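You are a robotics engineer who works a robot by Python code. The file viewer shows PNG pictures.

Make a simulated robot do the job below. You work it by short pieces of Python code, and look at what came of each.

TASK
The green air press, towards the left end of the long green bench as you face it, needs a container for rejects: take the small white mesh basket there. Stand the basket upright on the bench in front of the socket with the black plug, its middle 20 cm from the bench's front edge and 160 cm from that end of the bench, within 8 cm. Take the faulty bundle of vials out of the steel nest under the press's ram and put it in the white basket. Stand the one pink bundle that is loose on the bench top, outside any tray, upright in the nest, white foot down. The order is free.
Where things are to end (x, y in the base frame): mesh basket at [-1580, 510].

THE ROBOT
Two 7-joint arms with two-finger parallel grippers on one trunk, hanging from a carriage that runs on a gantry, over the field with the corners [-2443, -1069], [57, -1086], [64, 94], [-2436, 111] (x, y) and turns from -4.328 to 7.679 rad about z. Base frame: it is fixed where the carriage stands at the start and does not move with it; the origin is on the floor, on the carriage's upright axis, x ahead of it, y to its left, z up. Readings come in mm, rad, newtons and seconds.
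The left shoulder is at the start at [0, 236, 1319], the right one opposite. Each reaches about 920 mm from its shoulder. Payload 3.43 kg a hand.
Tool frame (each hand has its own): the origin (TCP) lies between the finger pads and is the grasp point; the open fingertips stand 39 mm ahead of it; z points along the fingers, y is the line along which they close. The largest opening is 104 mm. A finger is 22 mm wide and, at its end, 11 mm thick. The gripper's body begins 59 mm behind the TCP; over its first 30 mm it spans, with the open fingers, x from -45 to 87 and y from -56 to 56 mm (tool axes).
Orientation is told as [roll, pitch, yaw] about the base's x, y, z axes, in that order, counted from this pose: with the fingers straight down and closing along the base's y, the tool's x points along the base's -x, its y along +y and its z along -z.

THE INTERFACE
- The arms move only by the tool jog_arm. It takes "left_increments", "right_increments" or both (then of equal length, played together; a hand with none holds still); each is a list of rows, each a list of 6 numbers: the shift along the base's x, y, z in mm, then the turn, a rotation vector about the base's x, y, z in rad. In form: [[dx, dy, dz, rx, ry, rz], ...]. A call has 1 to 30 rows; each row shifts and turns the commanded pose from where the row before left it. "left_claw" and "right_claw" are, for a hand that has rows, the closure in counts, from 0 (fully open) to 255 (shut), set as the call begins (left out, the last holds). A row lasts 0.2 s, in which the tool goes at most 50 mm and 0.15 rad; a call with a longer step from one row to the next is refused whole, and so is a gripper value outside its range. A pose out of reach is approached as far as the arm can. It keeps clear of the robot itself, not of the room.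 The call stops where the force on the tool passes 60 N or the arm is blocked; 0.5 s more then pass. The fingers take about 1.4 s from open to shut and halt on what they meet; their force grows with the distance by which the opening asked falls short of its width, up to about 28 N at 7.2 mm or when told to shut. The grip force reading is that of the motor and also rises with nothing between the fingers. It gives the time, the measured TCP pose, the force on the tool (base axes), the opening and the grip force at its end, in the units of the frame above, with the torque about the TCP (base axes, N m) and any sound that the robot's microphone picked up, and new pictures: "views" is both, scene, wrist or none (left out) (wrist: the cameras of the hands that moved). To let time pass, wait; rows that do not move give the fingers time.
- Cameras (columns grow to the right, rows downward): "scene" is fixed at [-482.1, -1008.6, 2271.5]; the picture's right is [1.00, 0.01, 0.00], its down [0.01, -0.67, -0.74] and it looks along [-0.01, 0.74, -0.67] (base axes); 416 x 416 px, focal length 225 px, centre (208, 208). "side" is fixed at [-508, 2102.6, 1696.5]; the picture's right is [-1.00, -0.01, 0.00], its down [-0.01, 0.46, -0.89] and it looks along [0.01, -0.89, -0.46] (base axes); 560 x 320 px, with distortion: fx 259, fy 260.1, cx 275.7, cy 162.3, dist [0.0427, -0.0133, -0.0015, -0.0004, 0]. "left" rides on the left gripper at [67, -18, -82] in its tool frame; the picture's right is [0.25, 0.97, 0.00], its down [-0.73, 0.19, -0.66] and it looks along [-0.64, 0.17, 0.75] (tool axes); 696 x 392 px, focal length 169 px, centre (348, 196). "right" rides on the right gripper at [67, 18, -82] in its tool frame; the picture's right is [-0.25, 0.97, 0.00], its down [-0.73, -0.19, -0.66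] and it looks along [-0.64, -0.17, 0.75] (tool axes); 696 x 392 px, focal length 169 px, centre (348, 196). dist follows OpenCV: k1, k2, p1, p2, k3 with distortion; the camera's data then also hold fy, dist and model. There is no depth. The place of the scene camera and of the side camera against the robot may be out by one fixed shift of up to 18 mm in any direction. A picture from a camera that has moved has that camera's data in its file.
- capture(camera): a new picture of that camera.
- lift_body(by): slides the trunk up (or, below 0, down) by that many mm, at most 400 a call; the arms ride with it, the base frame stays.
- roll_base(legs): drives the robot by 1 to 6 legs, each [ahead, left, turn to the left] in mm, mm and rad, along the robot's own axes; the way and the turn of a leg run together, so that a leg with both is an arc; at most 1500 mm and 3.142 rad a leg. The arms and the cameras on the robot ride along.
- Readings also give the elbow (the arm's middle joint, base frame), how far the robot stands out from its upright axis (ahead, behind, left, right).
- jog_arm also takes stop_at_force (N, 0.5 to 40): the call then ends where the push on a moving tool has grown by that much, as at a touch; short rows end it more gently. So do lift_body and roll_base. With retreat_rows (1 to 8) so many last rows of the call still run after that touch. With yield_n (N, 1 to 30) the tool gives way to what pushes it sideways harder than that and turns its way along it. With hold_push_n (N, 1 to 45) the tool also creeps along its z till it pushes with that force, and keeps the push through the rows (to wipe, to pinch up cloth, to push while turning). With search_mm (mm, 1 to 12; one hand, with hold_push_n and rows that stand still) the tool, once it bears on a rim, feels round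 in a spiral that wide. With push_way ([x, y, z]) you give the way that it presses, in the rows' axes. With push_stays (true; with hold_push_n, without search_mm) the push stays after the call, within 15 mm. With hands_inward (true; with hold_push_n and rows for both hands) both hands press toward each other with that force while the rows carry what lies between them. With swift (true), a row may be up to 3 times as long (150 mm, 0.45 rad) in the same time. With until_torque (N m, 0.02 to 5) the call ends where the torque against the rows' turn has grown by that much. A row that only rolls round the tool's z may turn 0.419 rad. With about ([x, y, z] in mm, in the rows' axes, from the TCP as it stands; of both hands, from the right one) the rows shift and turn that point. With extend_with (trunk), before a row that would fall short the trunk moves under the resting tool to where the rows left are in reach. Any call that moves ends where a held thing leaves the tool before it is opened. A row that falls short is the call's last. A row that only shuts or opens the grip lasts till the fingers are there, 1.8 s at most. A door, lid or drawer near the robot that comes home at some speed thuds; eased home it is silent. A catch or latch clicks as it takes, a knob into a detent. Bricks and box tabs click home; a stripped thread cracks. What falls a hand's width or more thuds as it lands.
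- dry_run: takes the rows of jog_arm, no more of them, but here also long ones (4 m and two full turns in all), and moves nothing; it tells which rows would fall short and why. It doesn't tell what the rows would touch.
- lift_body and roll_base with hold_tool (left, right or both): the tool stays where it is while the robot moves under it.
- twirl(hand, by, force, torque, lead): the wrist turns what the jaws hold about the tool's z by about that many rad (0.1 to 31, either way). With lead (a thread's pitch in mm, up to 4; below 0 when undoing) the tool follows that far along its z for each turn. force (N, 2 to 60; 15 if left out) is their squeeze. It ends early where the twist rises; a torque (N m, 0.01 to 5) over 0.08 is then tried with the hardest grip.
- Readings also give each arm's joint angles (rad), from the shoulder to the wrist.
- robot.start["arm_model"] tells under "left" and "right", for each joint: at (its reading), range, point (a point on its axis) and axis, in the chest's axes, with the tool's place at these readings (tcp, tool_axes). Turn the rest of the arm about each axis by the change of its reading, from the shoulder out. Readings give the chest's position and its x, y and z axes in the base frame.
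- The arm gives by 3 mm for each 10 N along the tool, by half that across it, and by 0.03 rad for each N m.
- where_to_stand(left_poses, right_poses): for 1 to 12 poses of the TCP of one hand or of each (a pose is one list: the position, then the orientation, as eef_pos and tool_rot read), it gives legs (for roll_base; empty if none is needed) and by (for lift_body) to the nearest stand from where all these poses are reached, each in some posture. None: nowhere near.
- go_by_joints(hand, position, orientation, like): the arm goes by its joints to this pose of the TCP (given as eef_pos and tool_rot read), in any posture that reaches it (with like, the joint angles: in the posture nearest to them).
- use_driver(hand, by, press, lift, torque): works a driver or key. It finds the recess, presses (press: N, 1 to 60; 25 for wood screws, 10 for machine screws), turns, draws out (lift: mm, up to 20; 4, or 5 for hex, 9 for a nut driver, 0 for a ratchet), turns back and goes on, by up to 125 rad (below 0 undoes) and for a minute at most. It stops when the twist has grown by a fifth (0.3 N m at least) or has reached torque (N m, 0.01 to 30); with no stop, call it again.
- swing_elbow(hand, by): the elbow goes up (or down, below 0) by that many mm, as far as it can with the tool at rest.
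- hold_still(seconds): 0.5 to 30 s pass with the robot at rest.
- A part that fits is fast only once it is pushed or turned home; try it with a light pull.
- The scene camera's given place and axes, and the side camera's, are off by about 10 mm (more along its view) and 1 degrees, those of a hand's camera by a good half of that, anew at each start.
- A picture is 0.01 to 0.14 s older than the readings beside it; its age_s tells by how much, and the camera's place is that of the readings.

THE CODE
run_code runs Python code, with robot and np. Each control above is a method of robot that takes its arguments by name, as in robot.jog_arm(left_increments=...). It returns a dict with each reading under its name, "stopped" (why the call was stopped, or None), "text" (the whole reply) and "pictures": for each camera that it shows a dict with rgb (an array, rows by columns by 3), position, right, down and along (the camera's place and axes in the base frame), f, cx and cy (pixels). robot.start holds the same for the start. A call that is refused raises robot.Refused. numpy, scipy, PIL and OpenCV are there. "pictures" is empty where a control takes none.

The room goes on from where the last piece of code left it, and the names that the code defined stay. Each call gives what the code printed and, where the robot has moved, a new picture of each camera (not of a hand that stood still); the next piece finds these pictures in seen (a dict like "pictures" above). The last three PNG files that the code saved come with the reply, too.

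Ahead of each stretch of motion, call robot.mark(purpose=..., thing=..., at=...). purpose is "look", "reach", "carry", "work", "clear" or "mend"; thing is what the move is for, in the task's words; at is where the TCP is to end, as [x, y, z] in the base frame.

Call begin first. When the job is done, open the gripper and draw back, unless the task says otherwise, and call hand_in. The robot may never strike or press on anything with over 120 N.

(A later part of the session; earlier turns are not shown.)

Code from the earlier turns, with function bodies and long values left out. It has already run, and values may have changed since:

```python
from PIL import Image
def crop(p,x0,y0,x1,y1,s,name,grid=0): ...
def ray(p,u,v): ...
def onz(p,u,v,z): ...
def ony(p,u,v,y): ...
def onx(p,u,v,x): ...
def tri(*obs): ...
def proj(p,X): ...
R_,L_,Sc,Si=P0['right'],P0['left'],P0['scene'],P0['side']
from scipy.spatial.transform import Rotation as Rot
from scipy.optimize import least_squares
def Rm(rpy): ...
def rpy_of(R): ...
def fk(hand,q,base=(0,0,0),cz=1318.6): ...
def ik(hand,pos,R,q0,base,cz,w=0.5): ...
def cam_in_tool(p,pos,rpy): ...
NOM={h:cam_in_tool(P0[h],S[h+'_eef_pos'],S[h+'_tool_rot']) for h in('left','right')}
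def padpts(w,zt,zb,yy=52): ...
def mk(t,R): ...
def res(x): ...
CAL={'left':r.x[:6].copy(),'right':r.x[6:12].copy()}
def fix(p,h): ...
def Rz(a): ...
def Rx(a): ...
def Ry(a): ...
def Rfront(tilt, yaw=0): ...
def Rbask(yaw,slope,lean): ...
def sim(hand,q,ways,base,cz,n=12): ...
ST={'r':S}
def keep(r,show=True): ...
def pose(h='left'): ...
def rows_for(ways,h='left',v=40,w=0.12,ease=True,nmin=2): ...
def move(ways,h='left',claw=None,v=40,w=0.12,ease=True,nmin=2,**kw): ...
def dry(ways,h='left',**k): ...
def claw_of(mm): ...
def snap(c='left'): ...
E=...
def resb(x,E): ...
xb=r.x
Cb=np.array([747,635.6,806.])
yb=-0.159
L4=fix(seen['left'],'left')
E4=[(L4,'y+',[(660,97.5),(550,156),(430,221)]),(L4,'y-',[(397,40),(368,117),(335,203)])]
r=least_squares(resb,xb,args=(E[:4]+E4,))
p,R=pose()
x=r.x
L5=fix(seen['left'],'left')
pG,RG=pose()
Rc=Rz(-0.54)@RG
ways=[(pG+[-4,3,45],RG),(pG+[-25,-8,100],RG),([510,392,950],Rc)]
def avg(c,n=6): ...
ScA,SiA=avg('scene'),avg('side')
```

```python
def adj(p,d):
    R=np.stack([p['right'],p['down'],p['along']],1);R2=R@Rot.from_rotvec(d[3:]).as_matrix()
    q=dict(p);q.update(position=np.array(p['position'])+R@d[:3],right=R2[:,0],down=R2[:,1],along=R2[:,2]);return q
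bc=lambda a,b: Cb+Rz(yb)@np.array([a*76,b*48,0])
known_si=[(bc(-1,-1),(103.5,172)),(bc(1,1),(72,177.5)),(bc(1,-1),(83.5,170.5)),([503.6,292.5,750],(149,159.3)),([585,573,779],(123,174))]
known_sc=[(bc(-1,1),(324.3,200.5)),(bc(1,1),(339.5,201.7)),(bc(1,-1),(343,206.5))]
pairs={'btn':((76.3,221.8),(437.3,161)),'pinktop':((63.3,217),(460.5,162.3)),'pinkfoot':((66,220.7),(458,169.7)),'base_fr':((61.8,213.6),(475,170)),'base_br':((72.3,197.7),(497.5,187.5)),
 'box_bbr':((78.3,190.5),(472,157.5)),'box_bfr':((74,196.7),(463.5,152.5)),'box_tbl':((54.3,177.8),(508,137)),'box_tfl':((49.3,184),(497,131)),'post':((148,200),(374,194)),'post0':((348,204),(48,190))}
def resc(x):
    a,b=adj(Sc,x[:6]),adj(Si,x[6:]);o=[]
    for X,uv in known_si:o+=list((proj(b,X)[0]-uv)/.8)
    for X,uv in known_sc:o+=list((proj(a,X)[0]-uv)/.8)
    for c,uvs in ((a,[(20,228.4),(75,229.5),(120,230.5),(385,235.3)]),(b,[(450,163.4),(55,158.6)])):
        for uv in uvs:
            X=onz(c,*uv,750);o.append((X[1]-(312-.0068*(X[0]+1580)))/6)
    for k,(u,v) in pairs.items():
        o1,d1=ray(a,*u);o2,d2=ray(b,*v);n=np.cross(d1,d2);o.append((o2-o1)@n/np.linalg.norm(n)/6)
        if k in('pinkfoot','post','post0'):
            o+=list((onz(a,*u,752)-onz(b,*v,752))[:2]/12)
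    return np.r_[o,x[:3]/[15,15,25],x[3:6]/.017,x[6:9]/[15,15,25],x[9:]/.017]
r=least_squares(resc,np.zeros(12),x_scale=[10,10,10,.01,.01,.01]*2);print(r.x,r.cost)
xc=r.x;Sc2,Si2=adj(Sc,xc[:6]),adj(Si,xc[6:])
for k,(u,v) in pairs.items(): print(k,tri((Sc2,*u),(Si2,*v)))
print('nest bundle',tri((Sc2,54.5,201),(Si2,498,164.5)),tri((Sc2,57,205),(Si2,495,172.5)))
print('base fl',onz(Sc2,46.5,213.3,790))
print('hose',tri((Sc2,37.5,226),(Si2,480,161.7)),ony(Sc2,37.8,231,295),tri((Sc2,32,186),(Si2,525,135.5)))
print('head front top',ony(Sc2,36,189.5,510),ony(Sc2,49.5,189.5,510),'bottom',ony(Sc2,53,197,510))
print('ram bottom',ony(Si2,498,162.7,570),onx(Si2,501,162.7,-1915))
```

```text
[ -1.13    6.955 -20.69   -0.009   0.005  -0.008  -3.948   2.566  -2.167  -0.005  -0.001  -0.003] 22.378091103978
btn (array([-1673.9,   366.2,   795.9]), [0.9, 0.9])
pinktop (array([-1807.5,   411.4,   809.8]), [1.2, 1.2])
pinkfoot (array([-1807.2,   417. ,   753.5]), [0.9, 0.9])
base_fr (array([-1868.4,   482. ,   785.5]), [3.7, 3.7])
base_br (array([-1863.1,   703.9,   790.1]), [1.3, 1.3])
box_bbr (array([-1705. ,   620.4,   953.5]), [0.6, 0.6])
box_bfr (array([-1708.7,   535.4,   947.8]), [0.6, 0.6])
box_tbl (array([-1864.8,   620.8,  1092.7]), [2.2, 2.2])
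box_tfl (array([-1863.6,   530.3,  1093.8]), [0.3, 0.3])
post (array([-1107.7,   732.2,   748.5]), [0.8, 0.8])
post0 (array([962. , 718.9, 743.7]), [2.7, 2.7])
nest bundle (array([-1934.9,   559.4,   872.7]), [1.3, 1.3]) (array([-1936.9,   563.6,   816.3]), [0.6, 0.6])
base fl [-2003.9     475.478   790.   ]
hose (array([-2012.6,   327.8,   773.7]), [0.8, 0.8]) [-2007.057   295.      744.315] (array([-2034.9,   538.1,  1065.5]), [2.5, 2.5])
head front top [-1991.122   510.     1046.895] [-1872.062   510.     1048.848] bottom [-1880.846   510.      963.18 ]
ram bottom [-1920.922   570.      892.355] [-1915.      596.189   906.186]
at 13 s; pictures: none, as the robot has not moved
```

```python
def leg(a,b):
    th=b[2]-a[2];d=(Rz(-a[2])@np.array([b[0]-a[0],b[1]-a[1],0]))[:2]
    if abs(th)>1e-3: d=np.linalg.solve(np.array([[np.sin(th),np.cos(th)-1],[1-np.cos(th),np.sin(th)]])/th,d)
    return [float(d[0]),float(d[1]),float(th)]
W=[ST['r']['robot x, y, heading'],(-330,-220,0),(-1400,-220,0),(-1778,-280,0.7)]
legs=[leg(W[i],W[i+1]) for i in range(3)];print(legs)
keep(robot.roll_base(legs=legs))
```

```text
[[-391.1, -307.2, 0.0], [-1070.0, 0.0, 0.0], [-383.43745864678453, 74.77024465924053, 0.7]]
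stopped: None
  left_eef_pos [-1653.1, 238.5, 951.7]
  left_tool_rot [0.147, -0.308, -0.058]
  left_wrist_force [-0.7, -0.2, -0.1]
  left_moment [-0.01, -0.02, 0.01]
  left_opening 3.1
  left_grip_force 23.7
  left_joint angles [0.232, -0.421, 1.248, 1.44, 2.283, 2.574, 1.237]
  left_elbow [-1909.7, -35.3, 945.1]
  right_eef_pos [-1496.4, -24.8, 934.7]
  robot x, y, heading [-1802.1, -285.6, 0.697]
  chest position [-1807.1, -283.6, 1171.1]
at 23 s; pictures: scene, right, left, side
```

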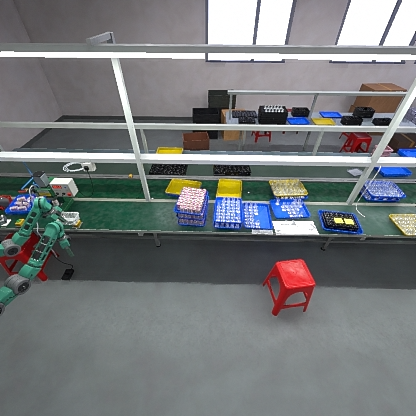

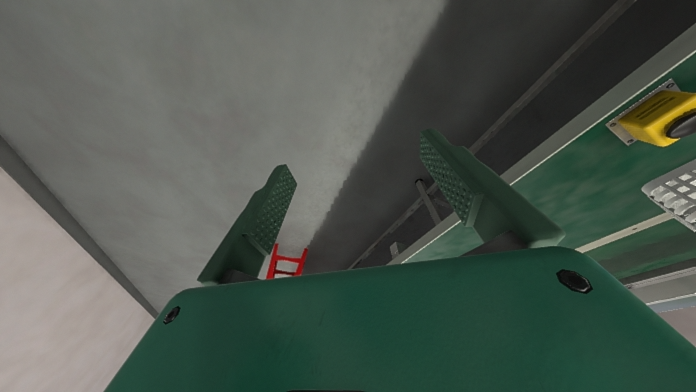

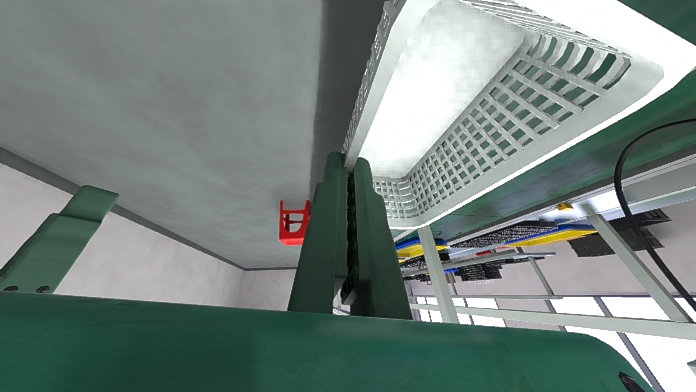

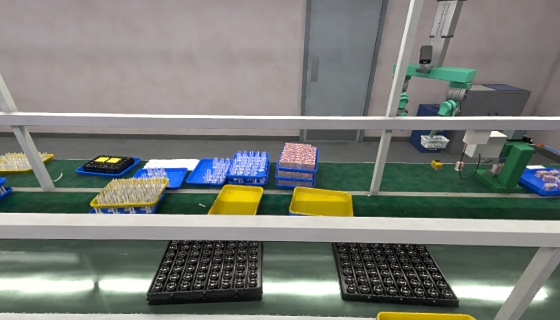

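```python
r=robot.capture(camera='left');print(r['text'])
if 'left_eef_pos' in r: keep(r,False)
R6=fix(seen['right'],'right')
print('bench edge',onz(R6,512,186,750),onz(R6,690,48,750),onz(R6,402,262,750))
Rp=Rz(0.155)@RG
Pp=np.array([-1579,509,806.])-Rz(0.155)@(Cb-pG);print(Pp)
robot.mark(purpose='carry',thing='small white mesh basket',at=[float(a) for a in Pp])
ways=[(Pp+[-10,-38,112],Rp),(Pp+[0,0,55],Rp),(Pp+[0,0,12],Rp)]
dry(ways)
move(ways,v=36)
move([(Pp+[0,0,-5],Rp)],v=3,ease=False,stop_at_force=2.5)
```

```text
taken
bench edge [-1506.638   317.159   750.   ] [-1723.676   302.768   750.   ] [-1171.247   304.828   750.   ]
[-1585.694   455.323   819.5  ]
every row is in reach
stopped: stopped in row 11 (left hand): the held thing left the tool; the commanded pose is now the measured one
  left_eef_pos [-1585.7, 456.1, 833.0]
  left_tool_rot [0.14, -0.314, -0.049]
  left_wrist_force [0.6, -0.5, 2.1]
  left_moment [-0.01, 0.01, 0.01]
  left_opening 0.1
  left_grip_force 27.5
  left_joint angles [0.36, 0.504, 0.55, 0.756, 2.761, 1.864, 1.492]
  left_elbow [-1839.0, 103.2, 982.3]
  right_eef_pos [-1496.3, -24.6, 934.9]
  robot x, y, heading [-1802.4, -285.7, 0.697]
  chest position [-1807.0, -283.5, 1171.2]
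  left joints allow a turn about the tool's z of [4.538, -1.396]
  stopped in row 11 (left hand) the held thing left the tool; the commanded pose is now the measured one
stopped: stopped in row 2 (left hand): the force on the tool changed by as much as was asked; the commanded pose now lies on the row's line, as far along as the tool got
  left_eef_pos [-1585.6, 456.2, 833.0]
  left_tool_rot [0.14, -0.314, -0.049]
  left_wrist_force [-1.4, 0.0, 1.1]
  left_moment [0.0, 0.0, -0.01]
  left_opening 0.1
  left_grip_force 27.6
  left_joint angles [0.36, 0.506, 0.548, 0.756, 2.759, 1.866, 1.492]
  left_elbow [-1839.8, 103.1, 983.7]
  right_eef_pos [-1496.3, -24.7, 934.8]
  robot x, y, heading [-1802.4, -285.7, 0.697]
  chest position [-1807.0, -283.6, 1171.1]
  left joints allow a turn about the tool's z of [4.538, -1.396]
  stopped in row 2 (left hand) the force on the tool changed by as much as was asked; the commanded pose now lies on the row's line, as far along as the tool got
at 27 s; pictures: scene, left, side
```

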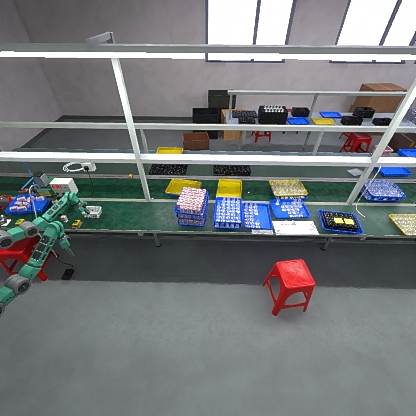

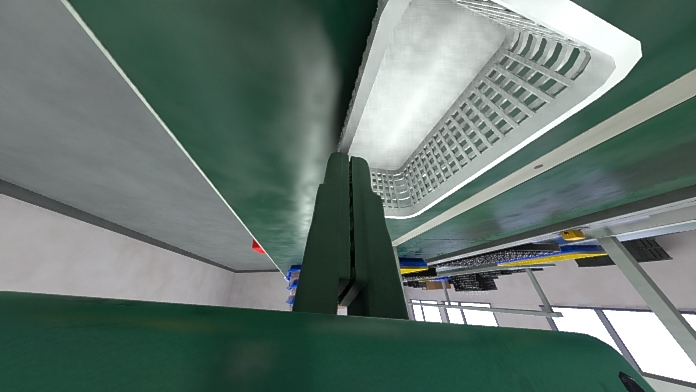

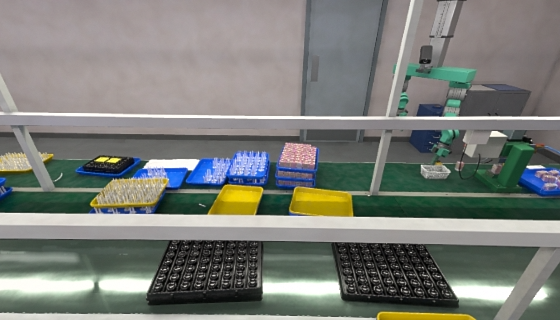

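```python
L7=avg('left',3);print(ST['r']['text'])
crop(L7,300,0,660,250,3.5,'a.png',20)
crop(L5,300,0,696,250,3.2,'b.png',20)
Si7=avg('side',3);crop(Si7,405,135,475,190,14,'c.png',5)
```

```text
clock: 26.9
left_eef_pos: [-1585.6, 456.2, 833.0]
left_tool_rot: [0.14, -0.314, -0.049]
left_wrist_force: [-1.4, 0.0, 1.1]
left_moment: [0.0, 0.0, -0.01]
left_opening: 0.1
left_grip_force: 27.6
left_joint angles: [0.36, 0.506, 0.548, 0.756, 2.759, 1.866, 1.492]
left_elbow: [-1839.8, 103.1, 983.7]
right_eef_pos: [-1496.3, -24.7, 934.8]
right_tool_rot: [0.001, 0.0, 0.692]
right_wrist_force: [0.6, -0.7, 0.9]
right_moment: [0.01, 0.01, -0.03]
right_opening: 103.9
right_grip_force: 0.0
right_joint angles: [-0.531, -0.302, 1.574, 0.789, 1.848, 2.859, 2.379]
right_elbow: [-1616.6, -354.1, 1005.0]
left joints allow a turn about the tool's z of: [4.538, -1.396]
trunk travel left (down, up): [-185.0, 455.0]
robot x, y, heading: [-1802.4, -285.7, 0.697]
stands out: [675.0, 124.0, 511.0, 338.0]
chest position: [-1807.0, -283.6, 1171.1]
chest axes: [[0.7704, 0.6376, 0.0], [-0.6376, 0.7704, 0.0], [0.0, -0.0001, 1.0]]
stopped in row 2 (left hand): the force on the tool changed by as much as was asked; the commanded pose now lies on the row's line, as far along as the tool got
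at 27 s; pictures: a.png, b.png, c.png
```

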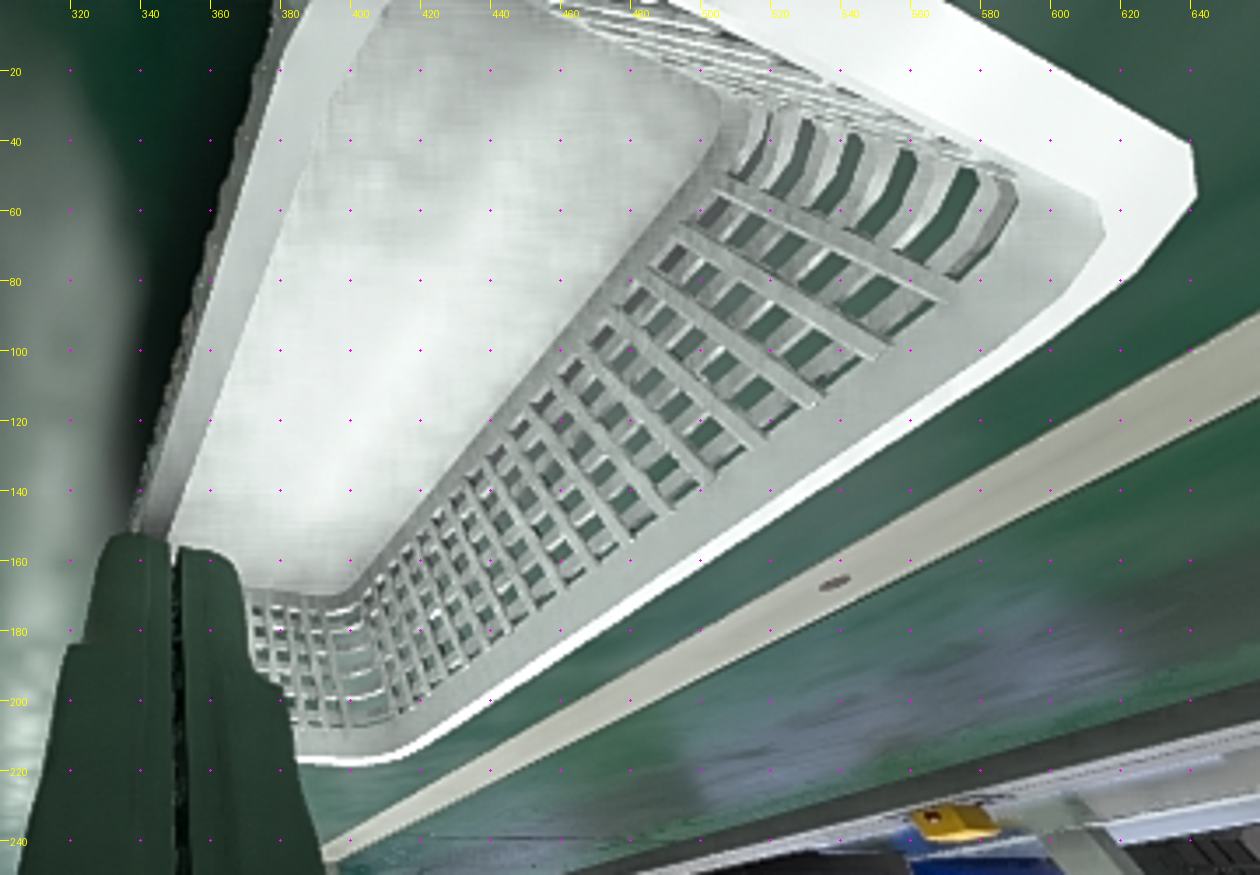

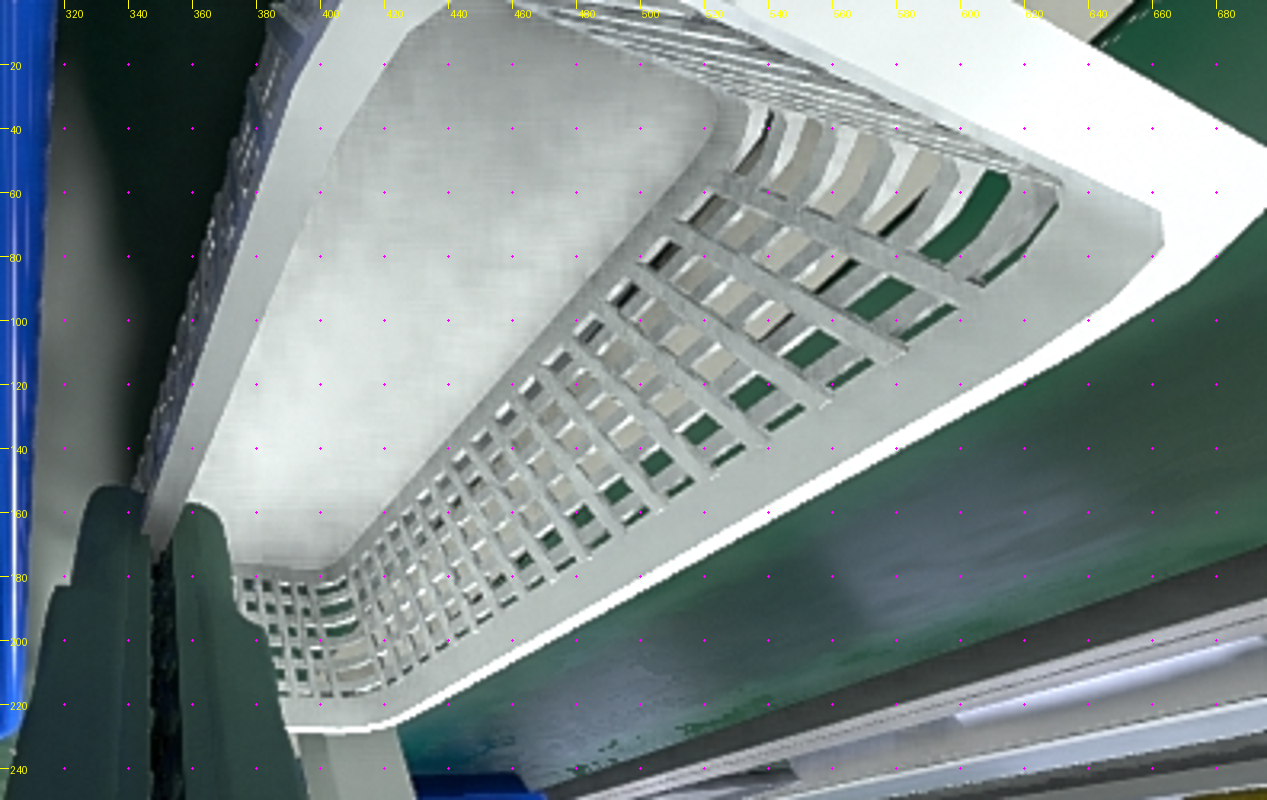

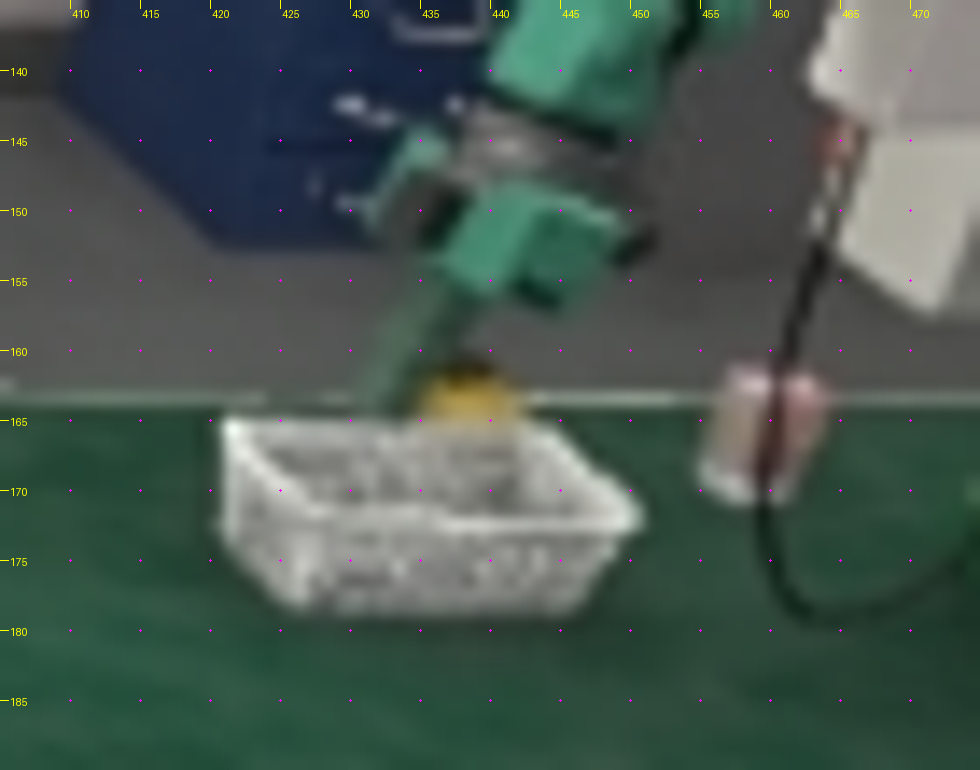

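```python
t,R=NOM['left'];d=CAL['left'];CT=mk(t+R@d[:3],R@Rot.from_rotvec(d[3:]).as_matrix());print(CT['position'])
for op,uv in [(104,(422,159.8)),(46,(385.5,158)),(24,(371,157.3)),(0,(351,156.3))]: print(op,onx(CT,*uv,10.3))
E7=[(L7,'y+',[(598,99),(510,157),(425,212)]),(L7,'y-',[(378,30),(360,87),(342,145)]),(L7,'x-',[(570,0),(600,17.5),(636,38.5)]),(L7,'x+',[(387,218),(398,219)])]
r=least_squares(lambda x:resb(np.r_[x,165.5,108.5],E7),[-1579,509,806,0]);print(r.x,r.fun.round(1))
xb2=r.x
print('bench edge',[onz(L7,*uv,750) for uv in [(62,0),(170,146),(250,243)]])
for uv in [(421.3,165),(444,166),(450.5,172)]: print(onz(Si2,*uv,806))
```

```text
[ 53.741 -12.527 -66.518]
104 [10.3   52.244 38.984]
46 [10.3   22.838 27.898]
24 [10.3   12.906 24.136]
0 [10.3    0.525 19.485]
[-1576.669   508.525   807.784    -0.014] [-0.4  0.3  0.1  0.3 -0.  -0.4 -0.1  0.   0.2 -0.6  0.6]
bench edge [array([-1603.56 ,   316.381,   750.   ]), array([-1506.912,   307.172,   750.   ]), array([-1146.153,   293.102,   750.   ])]
[-1518.252   448.198   806.   ]
[-1668.319   460.452   806.   ]
[-1664.9     544.784   806.   ]
at 27 s; pictures: none, as the robot has not moved
```

```python
from PIL import ImageDraw
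def overlay(c,polys,box,s,name,grid=0,gamma=1.0):
    rgb=(255*(c['rgb']/255.)**gamma).astype(np.uint8)
    crop(rgb,*box,s,name,grid);im=Image.open(name);d=ImageDraw.Draw(im)
    for P,col in polys:
        uv=(proj(c,P)-box[:2])*s;d.line([tuple(a) for a in uv],fill=col)
    im.save(name)
g=L7['rgb'].astype(float).sum(2)
for v in (5,40,80,120,160,200,230):
    u0=int(62+v*0.76);seg=g[v,u0-14:u0+14];u=u0-14+seg.argmax()+.5;print(u,v+.5,onz(L7,u,v+.5,750))
xs=np.linspace(-1620,1000,50)
overlay(L7,[(np.c_[xs,310-.0068*(xs+1580),750+0*xs],'red'),(np.c_[xs,715-.0068*(xs+1580),750+0*xs],'red')],(0,0,696,392),2,'a.png')
base=(-1807,-283.6,0.692);q=np.array(ST['r']['left_joint angles']);print(fk('left',q,base,1171)[0])
RN=Rfront(12,12)
N0=np.array([-1935,561,848.])
sim('left',q,[('up',[-1595,440,890],Rp),('mid',[-1700,330,930],Rfront(55,5)),('pren',N0-RN[:,2]*190,RN),('nest',N0-RN[:,2]*10,RN),('out',N0-RN[:,2]*150,RN),('over',[-1620,450,900],Rfront(70,-60)),('in',[-1580,510,790],Rfront(85,-90)),('over',[-1620,450,900],Rfront(70,-60)),('prep',[-1790,320,810],RN),('pink',[-1805,405,790],RN)],base,1171)
```

```text
68.5 5.5 [-1601.937   317.301   750.   ]
96.5 40.5 [-1588.368   317.217   750.   ]
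128.5 80.5 [-1567.422   317.088   750.   ]
160.5 120.5 [-1536.84    316.898   750.   ]
192.5 160.5 [-1487.984   316.596   750.   ]
224.5 200.5 [-1397.495   316.036   750.   ]
248.5 230.5 [-1255.261   315.156   750.   ]
[-1587.053   456.348   832.985]
up       [0.36 0.44 0.68 0.83 2.66 2.06 1.42] err 0.0 elbow [-1843.    97.   987.] wrist [-1662.   413.  1092.]
mid      [ 0.16 -0.47  1.26  1.33  2.03  2.04 -0.02] err 0.0 elbow [-1912.   -50.   940.] wrist [-1689.   207.  1106.]
pren     [ 0.52 -0.79  0.77  1.79  1.96  0.81  0.76] err 0.0 elbow [-1986.  -178.   895.] wrist [-1853.   174.   932.]
nest     [ 0.73 -0.21  0.69  1.21  2.17  0.56  0.7 ] err 0.0 elbow [-1946.   -28.   887.] wrist [-1889.   346.   895.]
out      [ 0.58 -0.67  0.77  1.67  2.04  0.75  0.72] err 0.0 elbow [-1972.  -148.   887.] wrist [-1861.   212.   924.]
over     [ 0.39  0.31  1.02  0.57  2.69  1.96 -1.16] err 0.0 elbow [-1856.    88.  1015.] wrist [-1684.   413.  1102.]
in       [ 0.35  1.33 -0.23  0.33  2.75  1.59 -1.52] err 15.9 elbow [-1796.   173.  1094.] wrist [-1610.   490.  1005.]
over     [ 0.39  0.63  0.16  1.29  2.54  2.22 -1.28] err 7.7 elbow [-1847.   106.   952.] wrist [-1684.   413.  1102.]
prep     [ 0.11 -0.3  -0.1   2.07  1.55  1.2   0.98] err 0.0 elbow [-2010.  -156.   853.] wrist [-1746.   115.   855.]
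pink     [ 0.3  -0.12 -0.11  1.87  1.67  0.97  1.01] err 0.0 elbow [-1968.  -117.   844.] wrist [-1761.   200.   835.]
at 27 s; pictures: a.png
```

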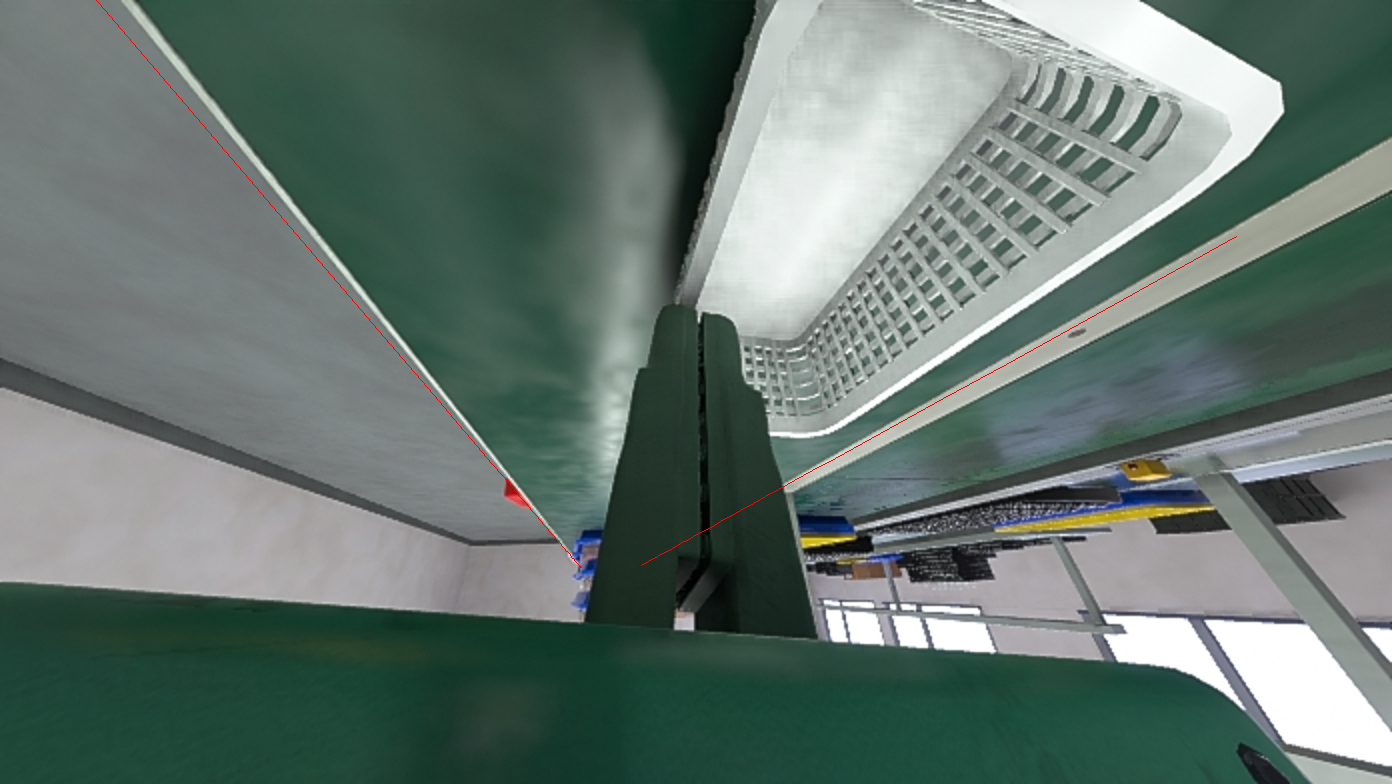

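```python
p,R=pose()
robot.mark(purpose='clear',thing='small white mesh basket',at=[-1592,446,880])
move([([-1592,446,880],R)],v=25,ease=False)
robot.mark(purpose='reach',thing='faulty bundle of vials in the steel nest',at=[float(a) for a in N0])
ways=[([-1705,345,925],Rfront(52,8)),(N0-RN[:,2]*215,RN)]
t=robot.dry_run(left_increments=rows_for(ways,w=0.13))['text'];print(t)
if 'every row is in reach' in t: move(ways,w=0.13,claw=claw_of(80))
```

```text
stopped: None
  left_eef_pos [-1594.3, 443.9, 879.6]
  left_tool_rot [0.142, -0.314, -0.049]
  left_wrist_force [0.0, -0.6, 0.8]
  left_moment [-0.02, 0.0, 0.0]
  left_opening 0.1
  left_grip_force 27.6
  left_joint angles [0.361, 0.449, 0.654, 0.822, 2.679, 2.025, 1.435]
  left_elbow [-1844.0, 100.6, 986.2]
  right_eef_pos [-1496.2, -24.7, 934.9]
  robot x, y, heading [-1802.4, -285.7, 0.697]
  chest position [-1806.9, -283.6, 1171.1]
  left joints allow a turn about the tool's z of [4.363, -1.571]
every row is in reach
stopped: None
  left_eef_pos [-1888.6, 356.6, 893.6]
  left_tool_rot [0.009, 1.36, -1.352]
  left_wrist_force [-0.5, 0.5, -0.1]
  left_moment [-0.03, 0.01, 0.03]
  left_opening 79.9
  left_grip_force 0.0
  left_joint angles [0.463, -0.866, 0.78, 1.85, 1.902, 0.866, 0.792]
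  left_elbow [-1996.7, -193.1, 904.8]
  right_eef_pos [-1496.2, -24.7, 934.9]
  robot x, y, heading [-1802.4, -285.7, 0.697]
  chest position [-1805.4, -283.3, 1173.4]
  left joints allow a turn about the tool's z of [3.84, -2.269]
at 32 s; pictures: scene, left, side
```

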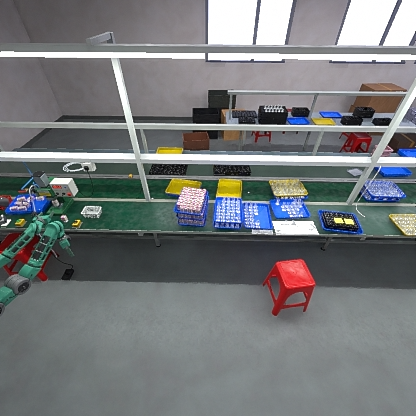

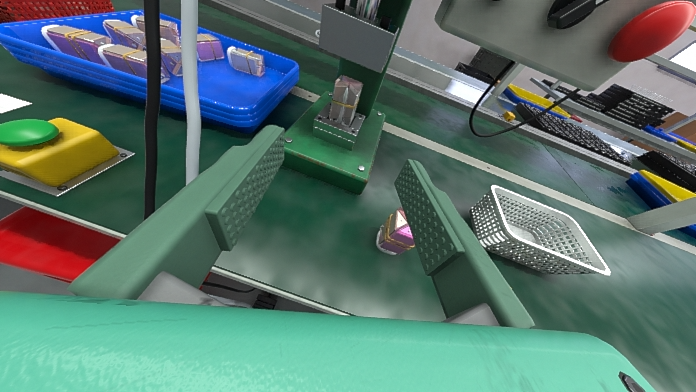

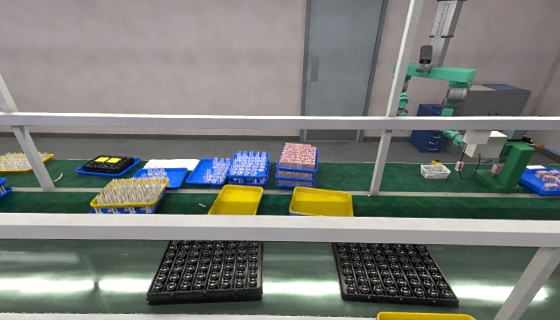

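```python
L8=avg('left',5);print(L8['position'])
overlay(L8,[],(270,0,430,200),5.5,'a.png',10,0.8)
overlay(L8,[],(305,65,380,155),12,'b.png',5,0.7)
overlay(L8,[],(365,195,430,265),14,'c.png',5,0.8)
```

```text
[-1888.099   300.474   961.359]
at 32 s; pictures: a.png, b.png, c.png
```

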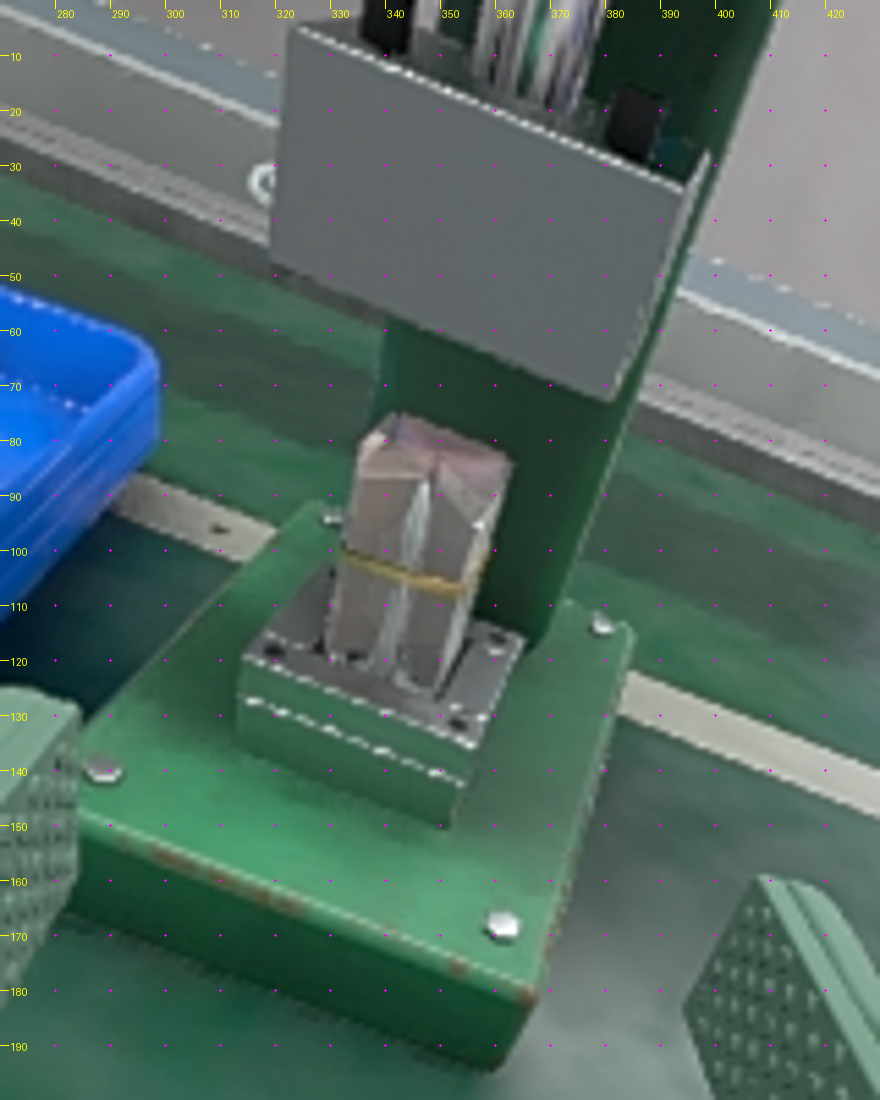

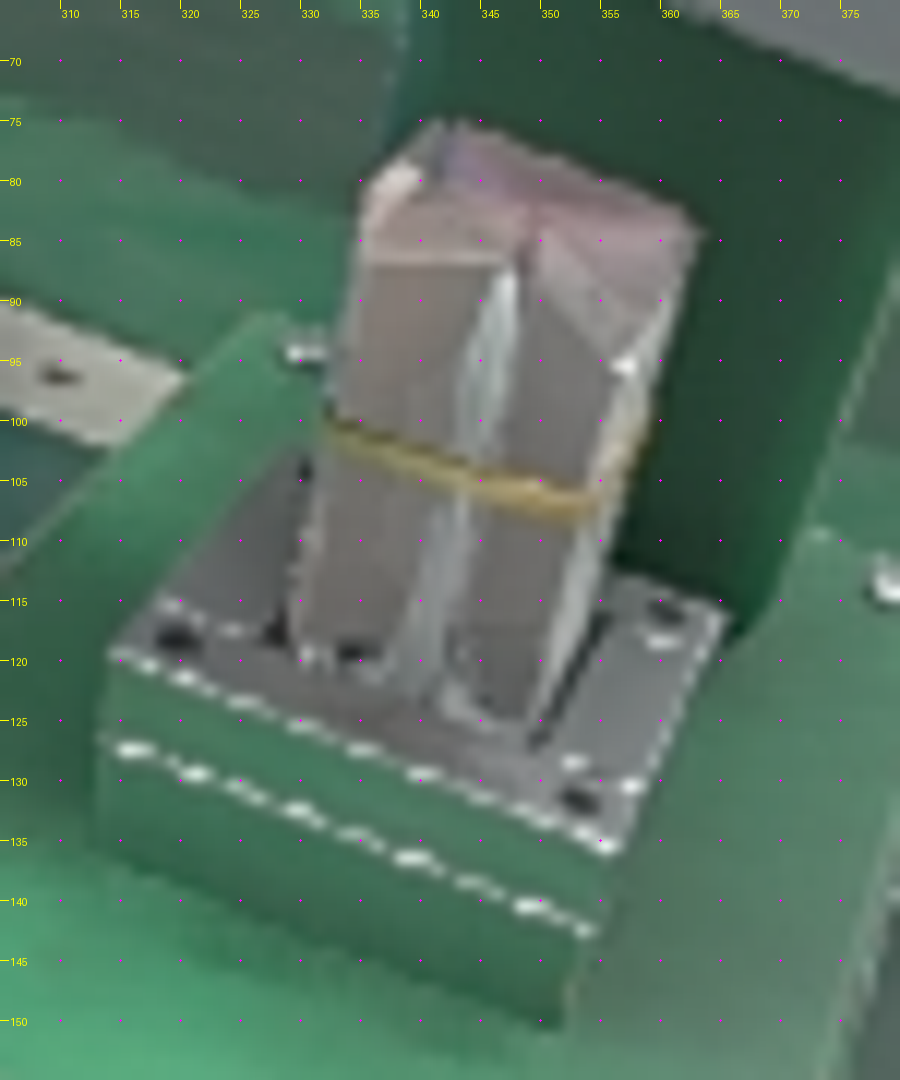

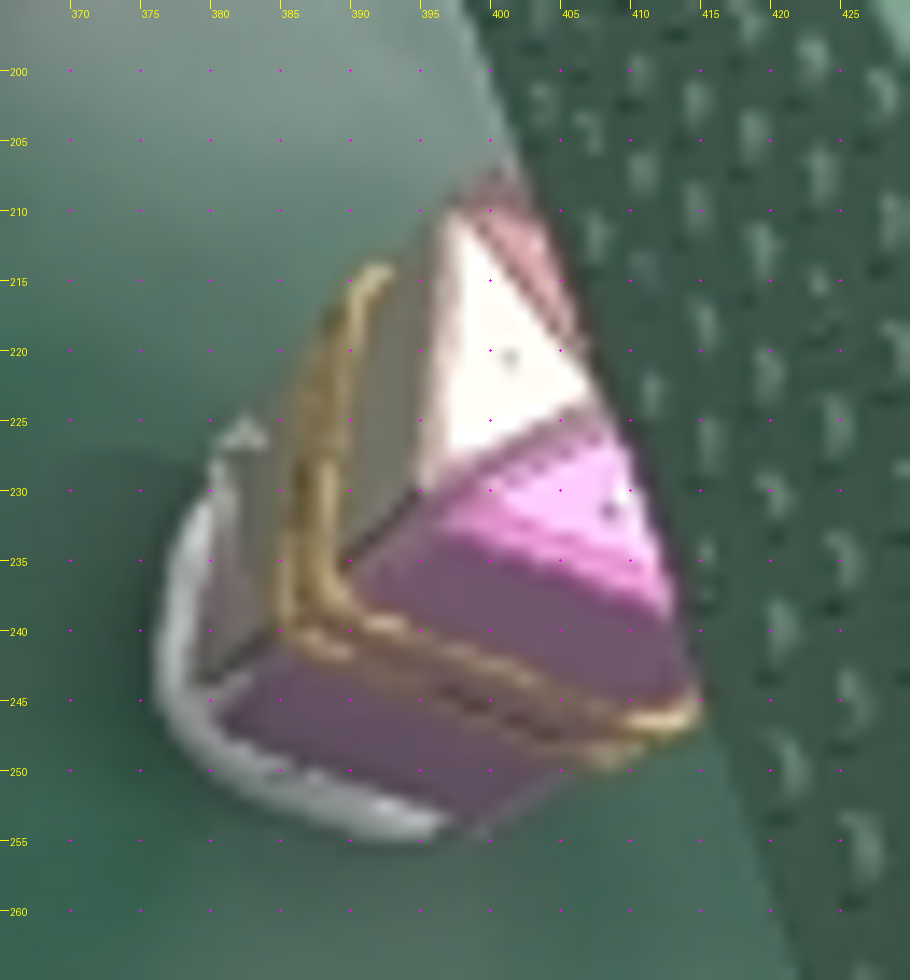

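```python
overlay(L8,[],(30,5,280,95),5,'a.png',10,0.9)
Si8=avg('side',3);crop(Si8,415,105,545,200,9,'b.png',10)
Sc8=avg('scene',3);crop(Sc8,0,165,115,275,9,'c.png',10)
```

```text
at 32 s; pictures: a.png, b.png, c.png
```

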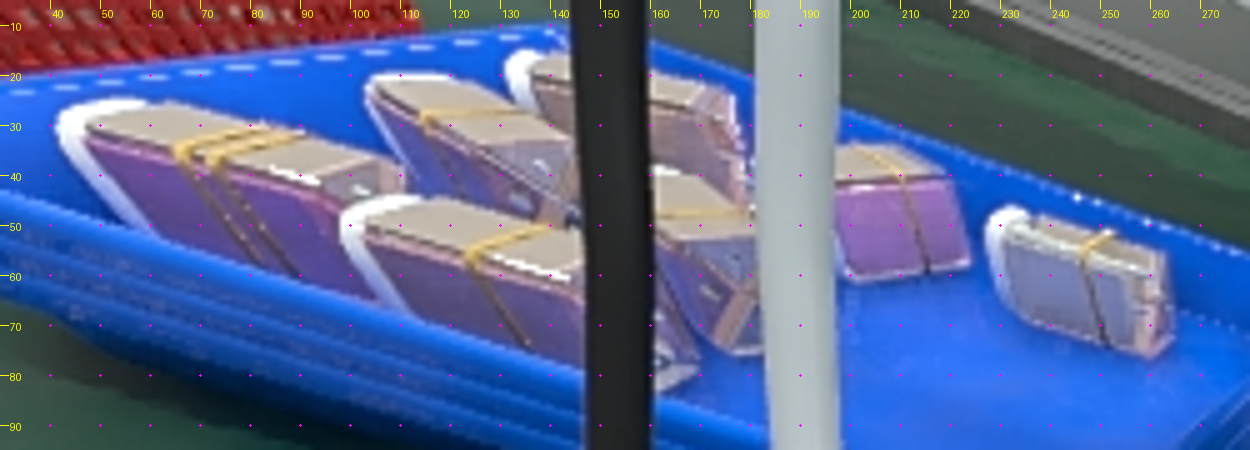

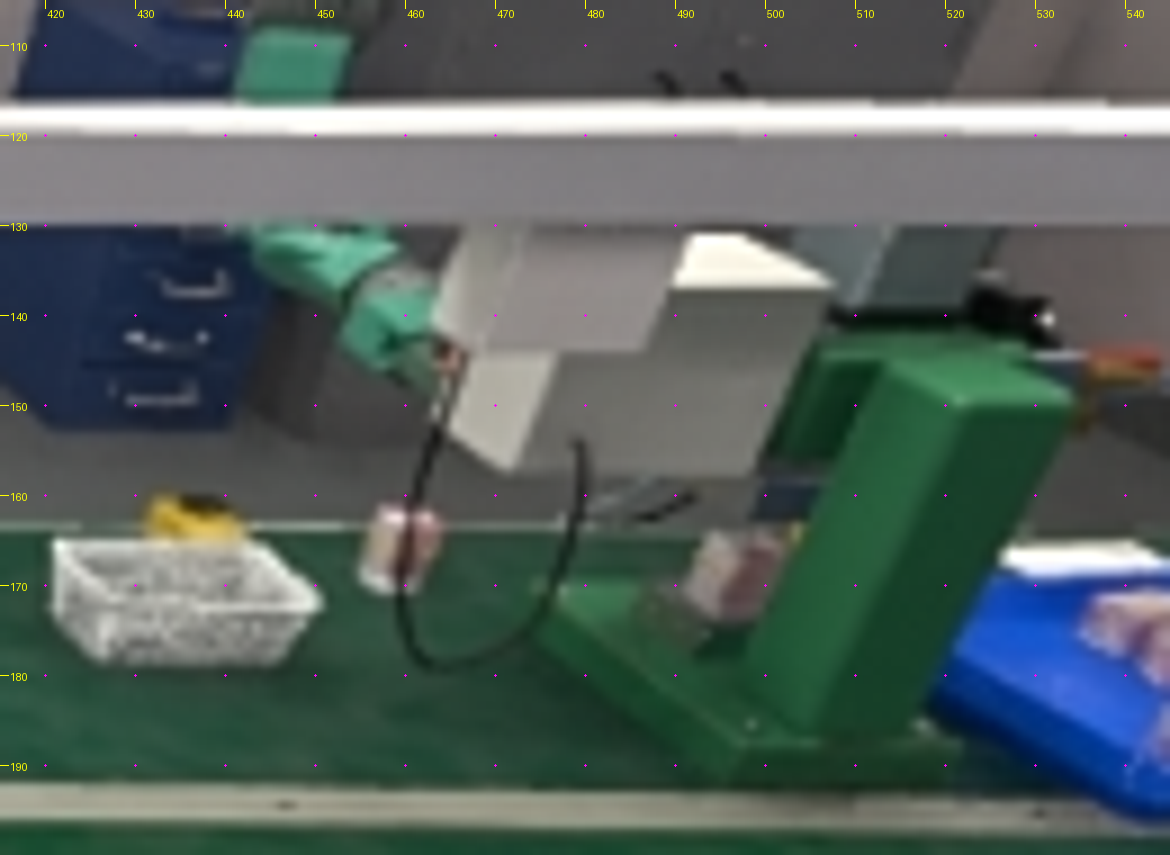

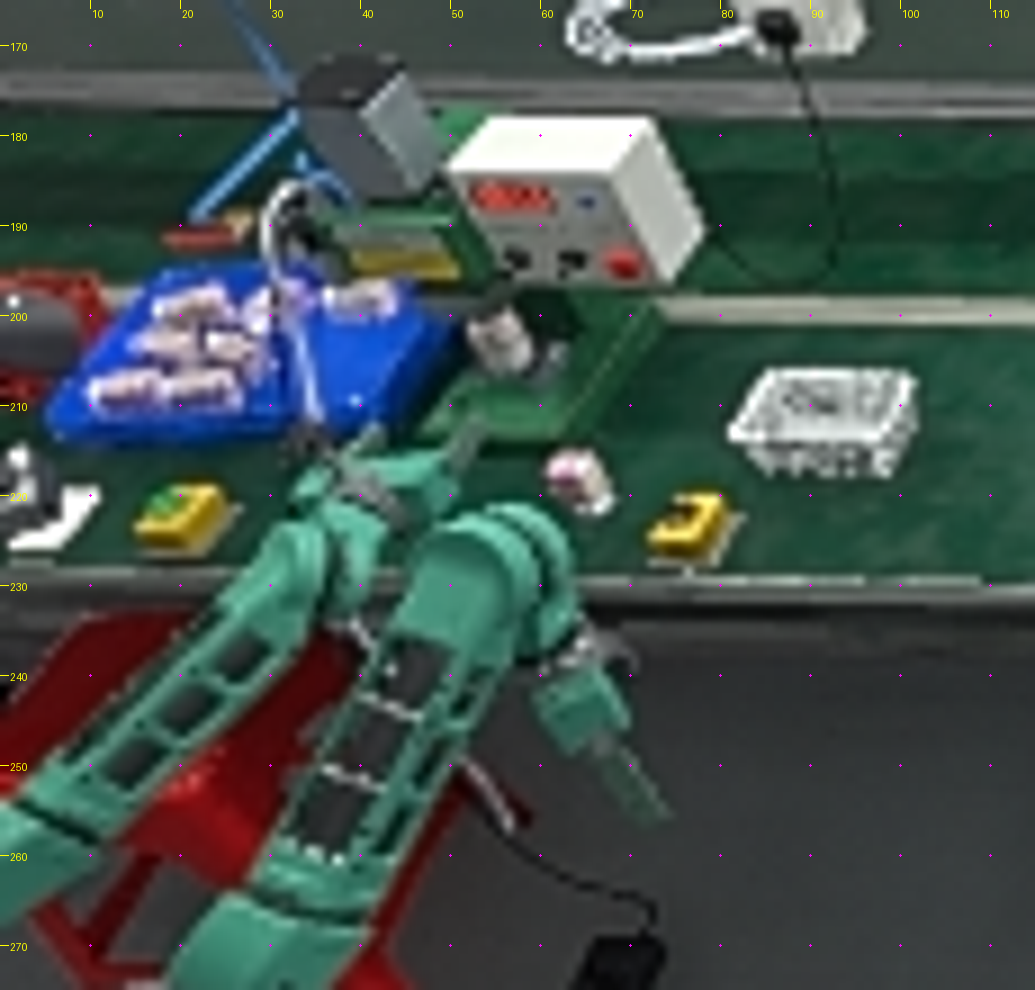

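```python
a=onz(L8,360,195.3,750);print('base bottom FR',a,'bottom front',onz(L8,285,167,750))
b=ony(L8,367.5,181,a[1]);print('base top FR',b);zb=b[2]
print('base',[onz(L8,*uv,zb) for uv in [(285,147.5),(385,114),(327,91)]])
print('bolts',[onz(L8,*uv,zb+3) for uv in [(288.7,139.7),(361.3,167.8),(379.3,113.5),(330.3,94)]])
c=onz(L8,351.7,151,zb);print('nest bottom FR',c,'FL',onz(L8,312.7,135.5,zb))
d=ony(L8,356.5,136.2,c[1]);print('nest top FR',d,'seam',ony(L8,354.3,142.8,c[1]));zn=d[2]
print('nest top',[onz(L8,*uv,zn) for uv in [(313.8,119.3),(356.5,136.2),(365.5,116)]])
print('screws',[onz(L8,*uv,zn) for uv in [(319.8,118.2),(353.2,131.6),(360.3,116)]])
print('pocket',[onz(L8,*uv,zn) for uv in [(327,118.8),(350,127.7),(355.5,116)]])
e=onz(L8,349,126.3,zn);print('bundle low',onz(L8,329,118.5,zn),e)
print('bundle top',ony(L8,335,86.5,e[1]),ony(L8,357,95.3,e[1]),ony(L8,342,75,e[1]+36),ony(L8,363.5,83.5,e[1]+36))
for y in (510,520,530,540):print('guard',[ony(L8,*uv,y).round() for uv in [(318.5,48),(381.5,73),(322.5,4.5),(395,34.5)]])
print('guard tri',tri((L8,381.5,73),(Si2,498,162.7)),tri((L8,390,57),(Si2,498,162.7)))
print('box bfl',tri((L8,436,22),(Sc2,56.5,196.3)),'bfr',tri((L8,624,92),(Sc2,74,196.7),(Si2,463.5,152.5)))
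print('pink foot',[onz(L8,*uv,752).round(1) for uv in [(379,231),(376,243),(383,252),(396,255)]])
print('pink top',[onz(L8,*uv,815).round(1) for uv in [(397,208),(394.5,232),(413,239)]])
for uv in [(198,10),(200,110),(198,175),(160,110)]:
    print('hose',uv,[onx(L8,*uv,x).round() for x in (-2000,-2015,-2030)])
print('hose tri',tri((L8,193,120),(Si2,487,158.5)),tri((L8,193,140),(Si2,487,158.5)),tri((L8,192,165),(Si2,487,158.5)),tri((L8,192,178),(Si2,480,161.7)))
```

```text
base bottom FR [-1859.771   480.937   750.   ] bottom front [-1990.326   480.643   750.   ]
base top FR [-1859.765   480.937   786.612]
base [array([-1990.725,   484.611,   786.612]), array([-1860.599,   710.226,   786.612]), array([-2004.419,   709.103,   786.612])]
bolts [array([-1992.71 ,   500.193,   789.612]), array([-1874.823,   500.004,   789.612]), array([-1873.921,   694.771,   789.612]), array([-1991.811,   694.274,   789.612])]
nest bottom FR [-1898.604   534.313   786.612] FL [-1968.208   535.149   786.612]
nest top FR [-1898.91    534.313   815.535] seam [-1898.87    534.313   803.189]
nest top [array([-1968.838,   534.641,   815.535]), array([-1898.91 ,   534.313,   815.535]), array([-1898.468,   605.442,   815.535])]
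screws [array([-1962.527,   543.608,   815.535]), array([-1906.521,   542.93 ,   815.535]), array([-1906.938,   598.299,   815.535])]
pocket [array([-1952.689,   549.619,   815.535]), array([-1913.785,   550.07 ,   815.535]), array([-1914.523,   591.902,   815.535])]
bundle low [-1950.347   552.61    815.535] [-1916.237   552.852   815.535]
bundle top [-1949.721   552.852   862.902] [-1917.214   552.852   862.963] [-1951.077   588.852   867.308] [-1916.723   588.852   867.578]
guard [array([-1963.,   510.,   907.]), array([-1894.,   510.,   908.]), array([-1963.,   510.,   938.]), array([-1894.,   510.,   938.])]
guard [array([-1966.,   520.,   905.]), array([-1895.,   520.,   906.]), array([-1966.,   520.,   936.]), array([-1895.,   520.,   937.])]
guard [array([-1970.,   530.,   902.]), array([-1895.,   530.,   903.]), array([-1970.,   530.,   935.]), array([-1895.,   530.,   936.])]
guard [array([-1973.,   540.,   900.]), array([-1895.,   540.,   900.]), array([-1973.,   540.,   934.]), array([-1895.,   540.,   934.])]
guard tri (array([-1901.1,   585. ,   895.1]), [7.6, 7.6]) (array([-1893.7,   598.7,   906.6]), [1.0, 1.0])
box bfl (array([-1864.1,   531.4,   953.4]), [0.4, 0.4]) bfr (array([-1700.5,   527.3,   954. ]), [13.4, 2.5, 13.0])
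pink foot [array([-1818.9,   428.2,   752. ]), array([-1820.4,   408.5,   752. ]), array([-1808.8,   399.5,   752. ]), array([-1789.9,   402. ,   752. ])]
pink top [array([-1822.8,   427.3,   815. ]), array([-1823.1,   395.2,   815. ]), array([-1802.2,   395.1,   815. ])]
hose (198, 10) [array([-2000.,   415.,   927.]), array([-2015.,   430.,   922.]), array([-2030.,   446.,   918.])]
hose (200, 110) [array([-2000.,   391.,   880.]), array([-2015.,   403.,   869.]), array([-2030.,   415.,   858.])]
hose (198, 175) [array([-2000.,   366.,   838.]), array([-2015.,   375.,   821.]), array([-2030.,   384.,   804.])]
hose (160, 110) [array([-2000.,   368.,   890.]), array([-2015.,   377.,   880.]), array([-2030.,   387.,   870.])]
hose tri (array([-2006.4,   394.1,   848.1]), [18.6, 18.6]) (array([-2010. ,   386.7,   839.1]), [12.6, 12.6]) (array([-2014.2,   375.8,   827.5]), [4.7, 4.7]) (array([-1999.8,   364.8,   806.3]), [22.8, 22.8])
at 32 s; pictures: none, as the robot has not moved
```

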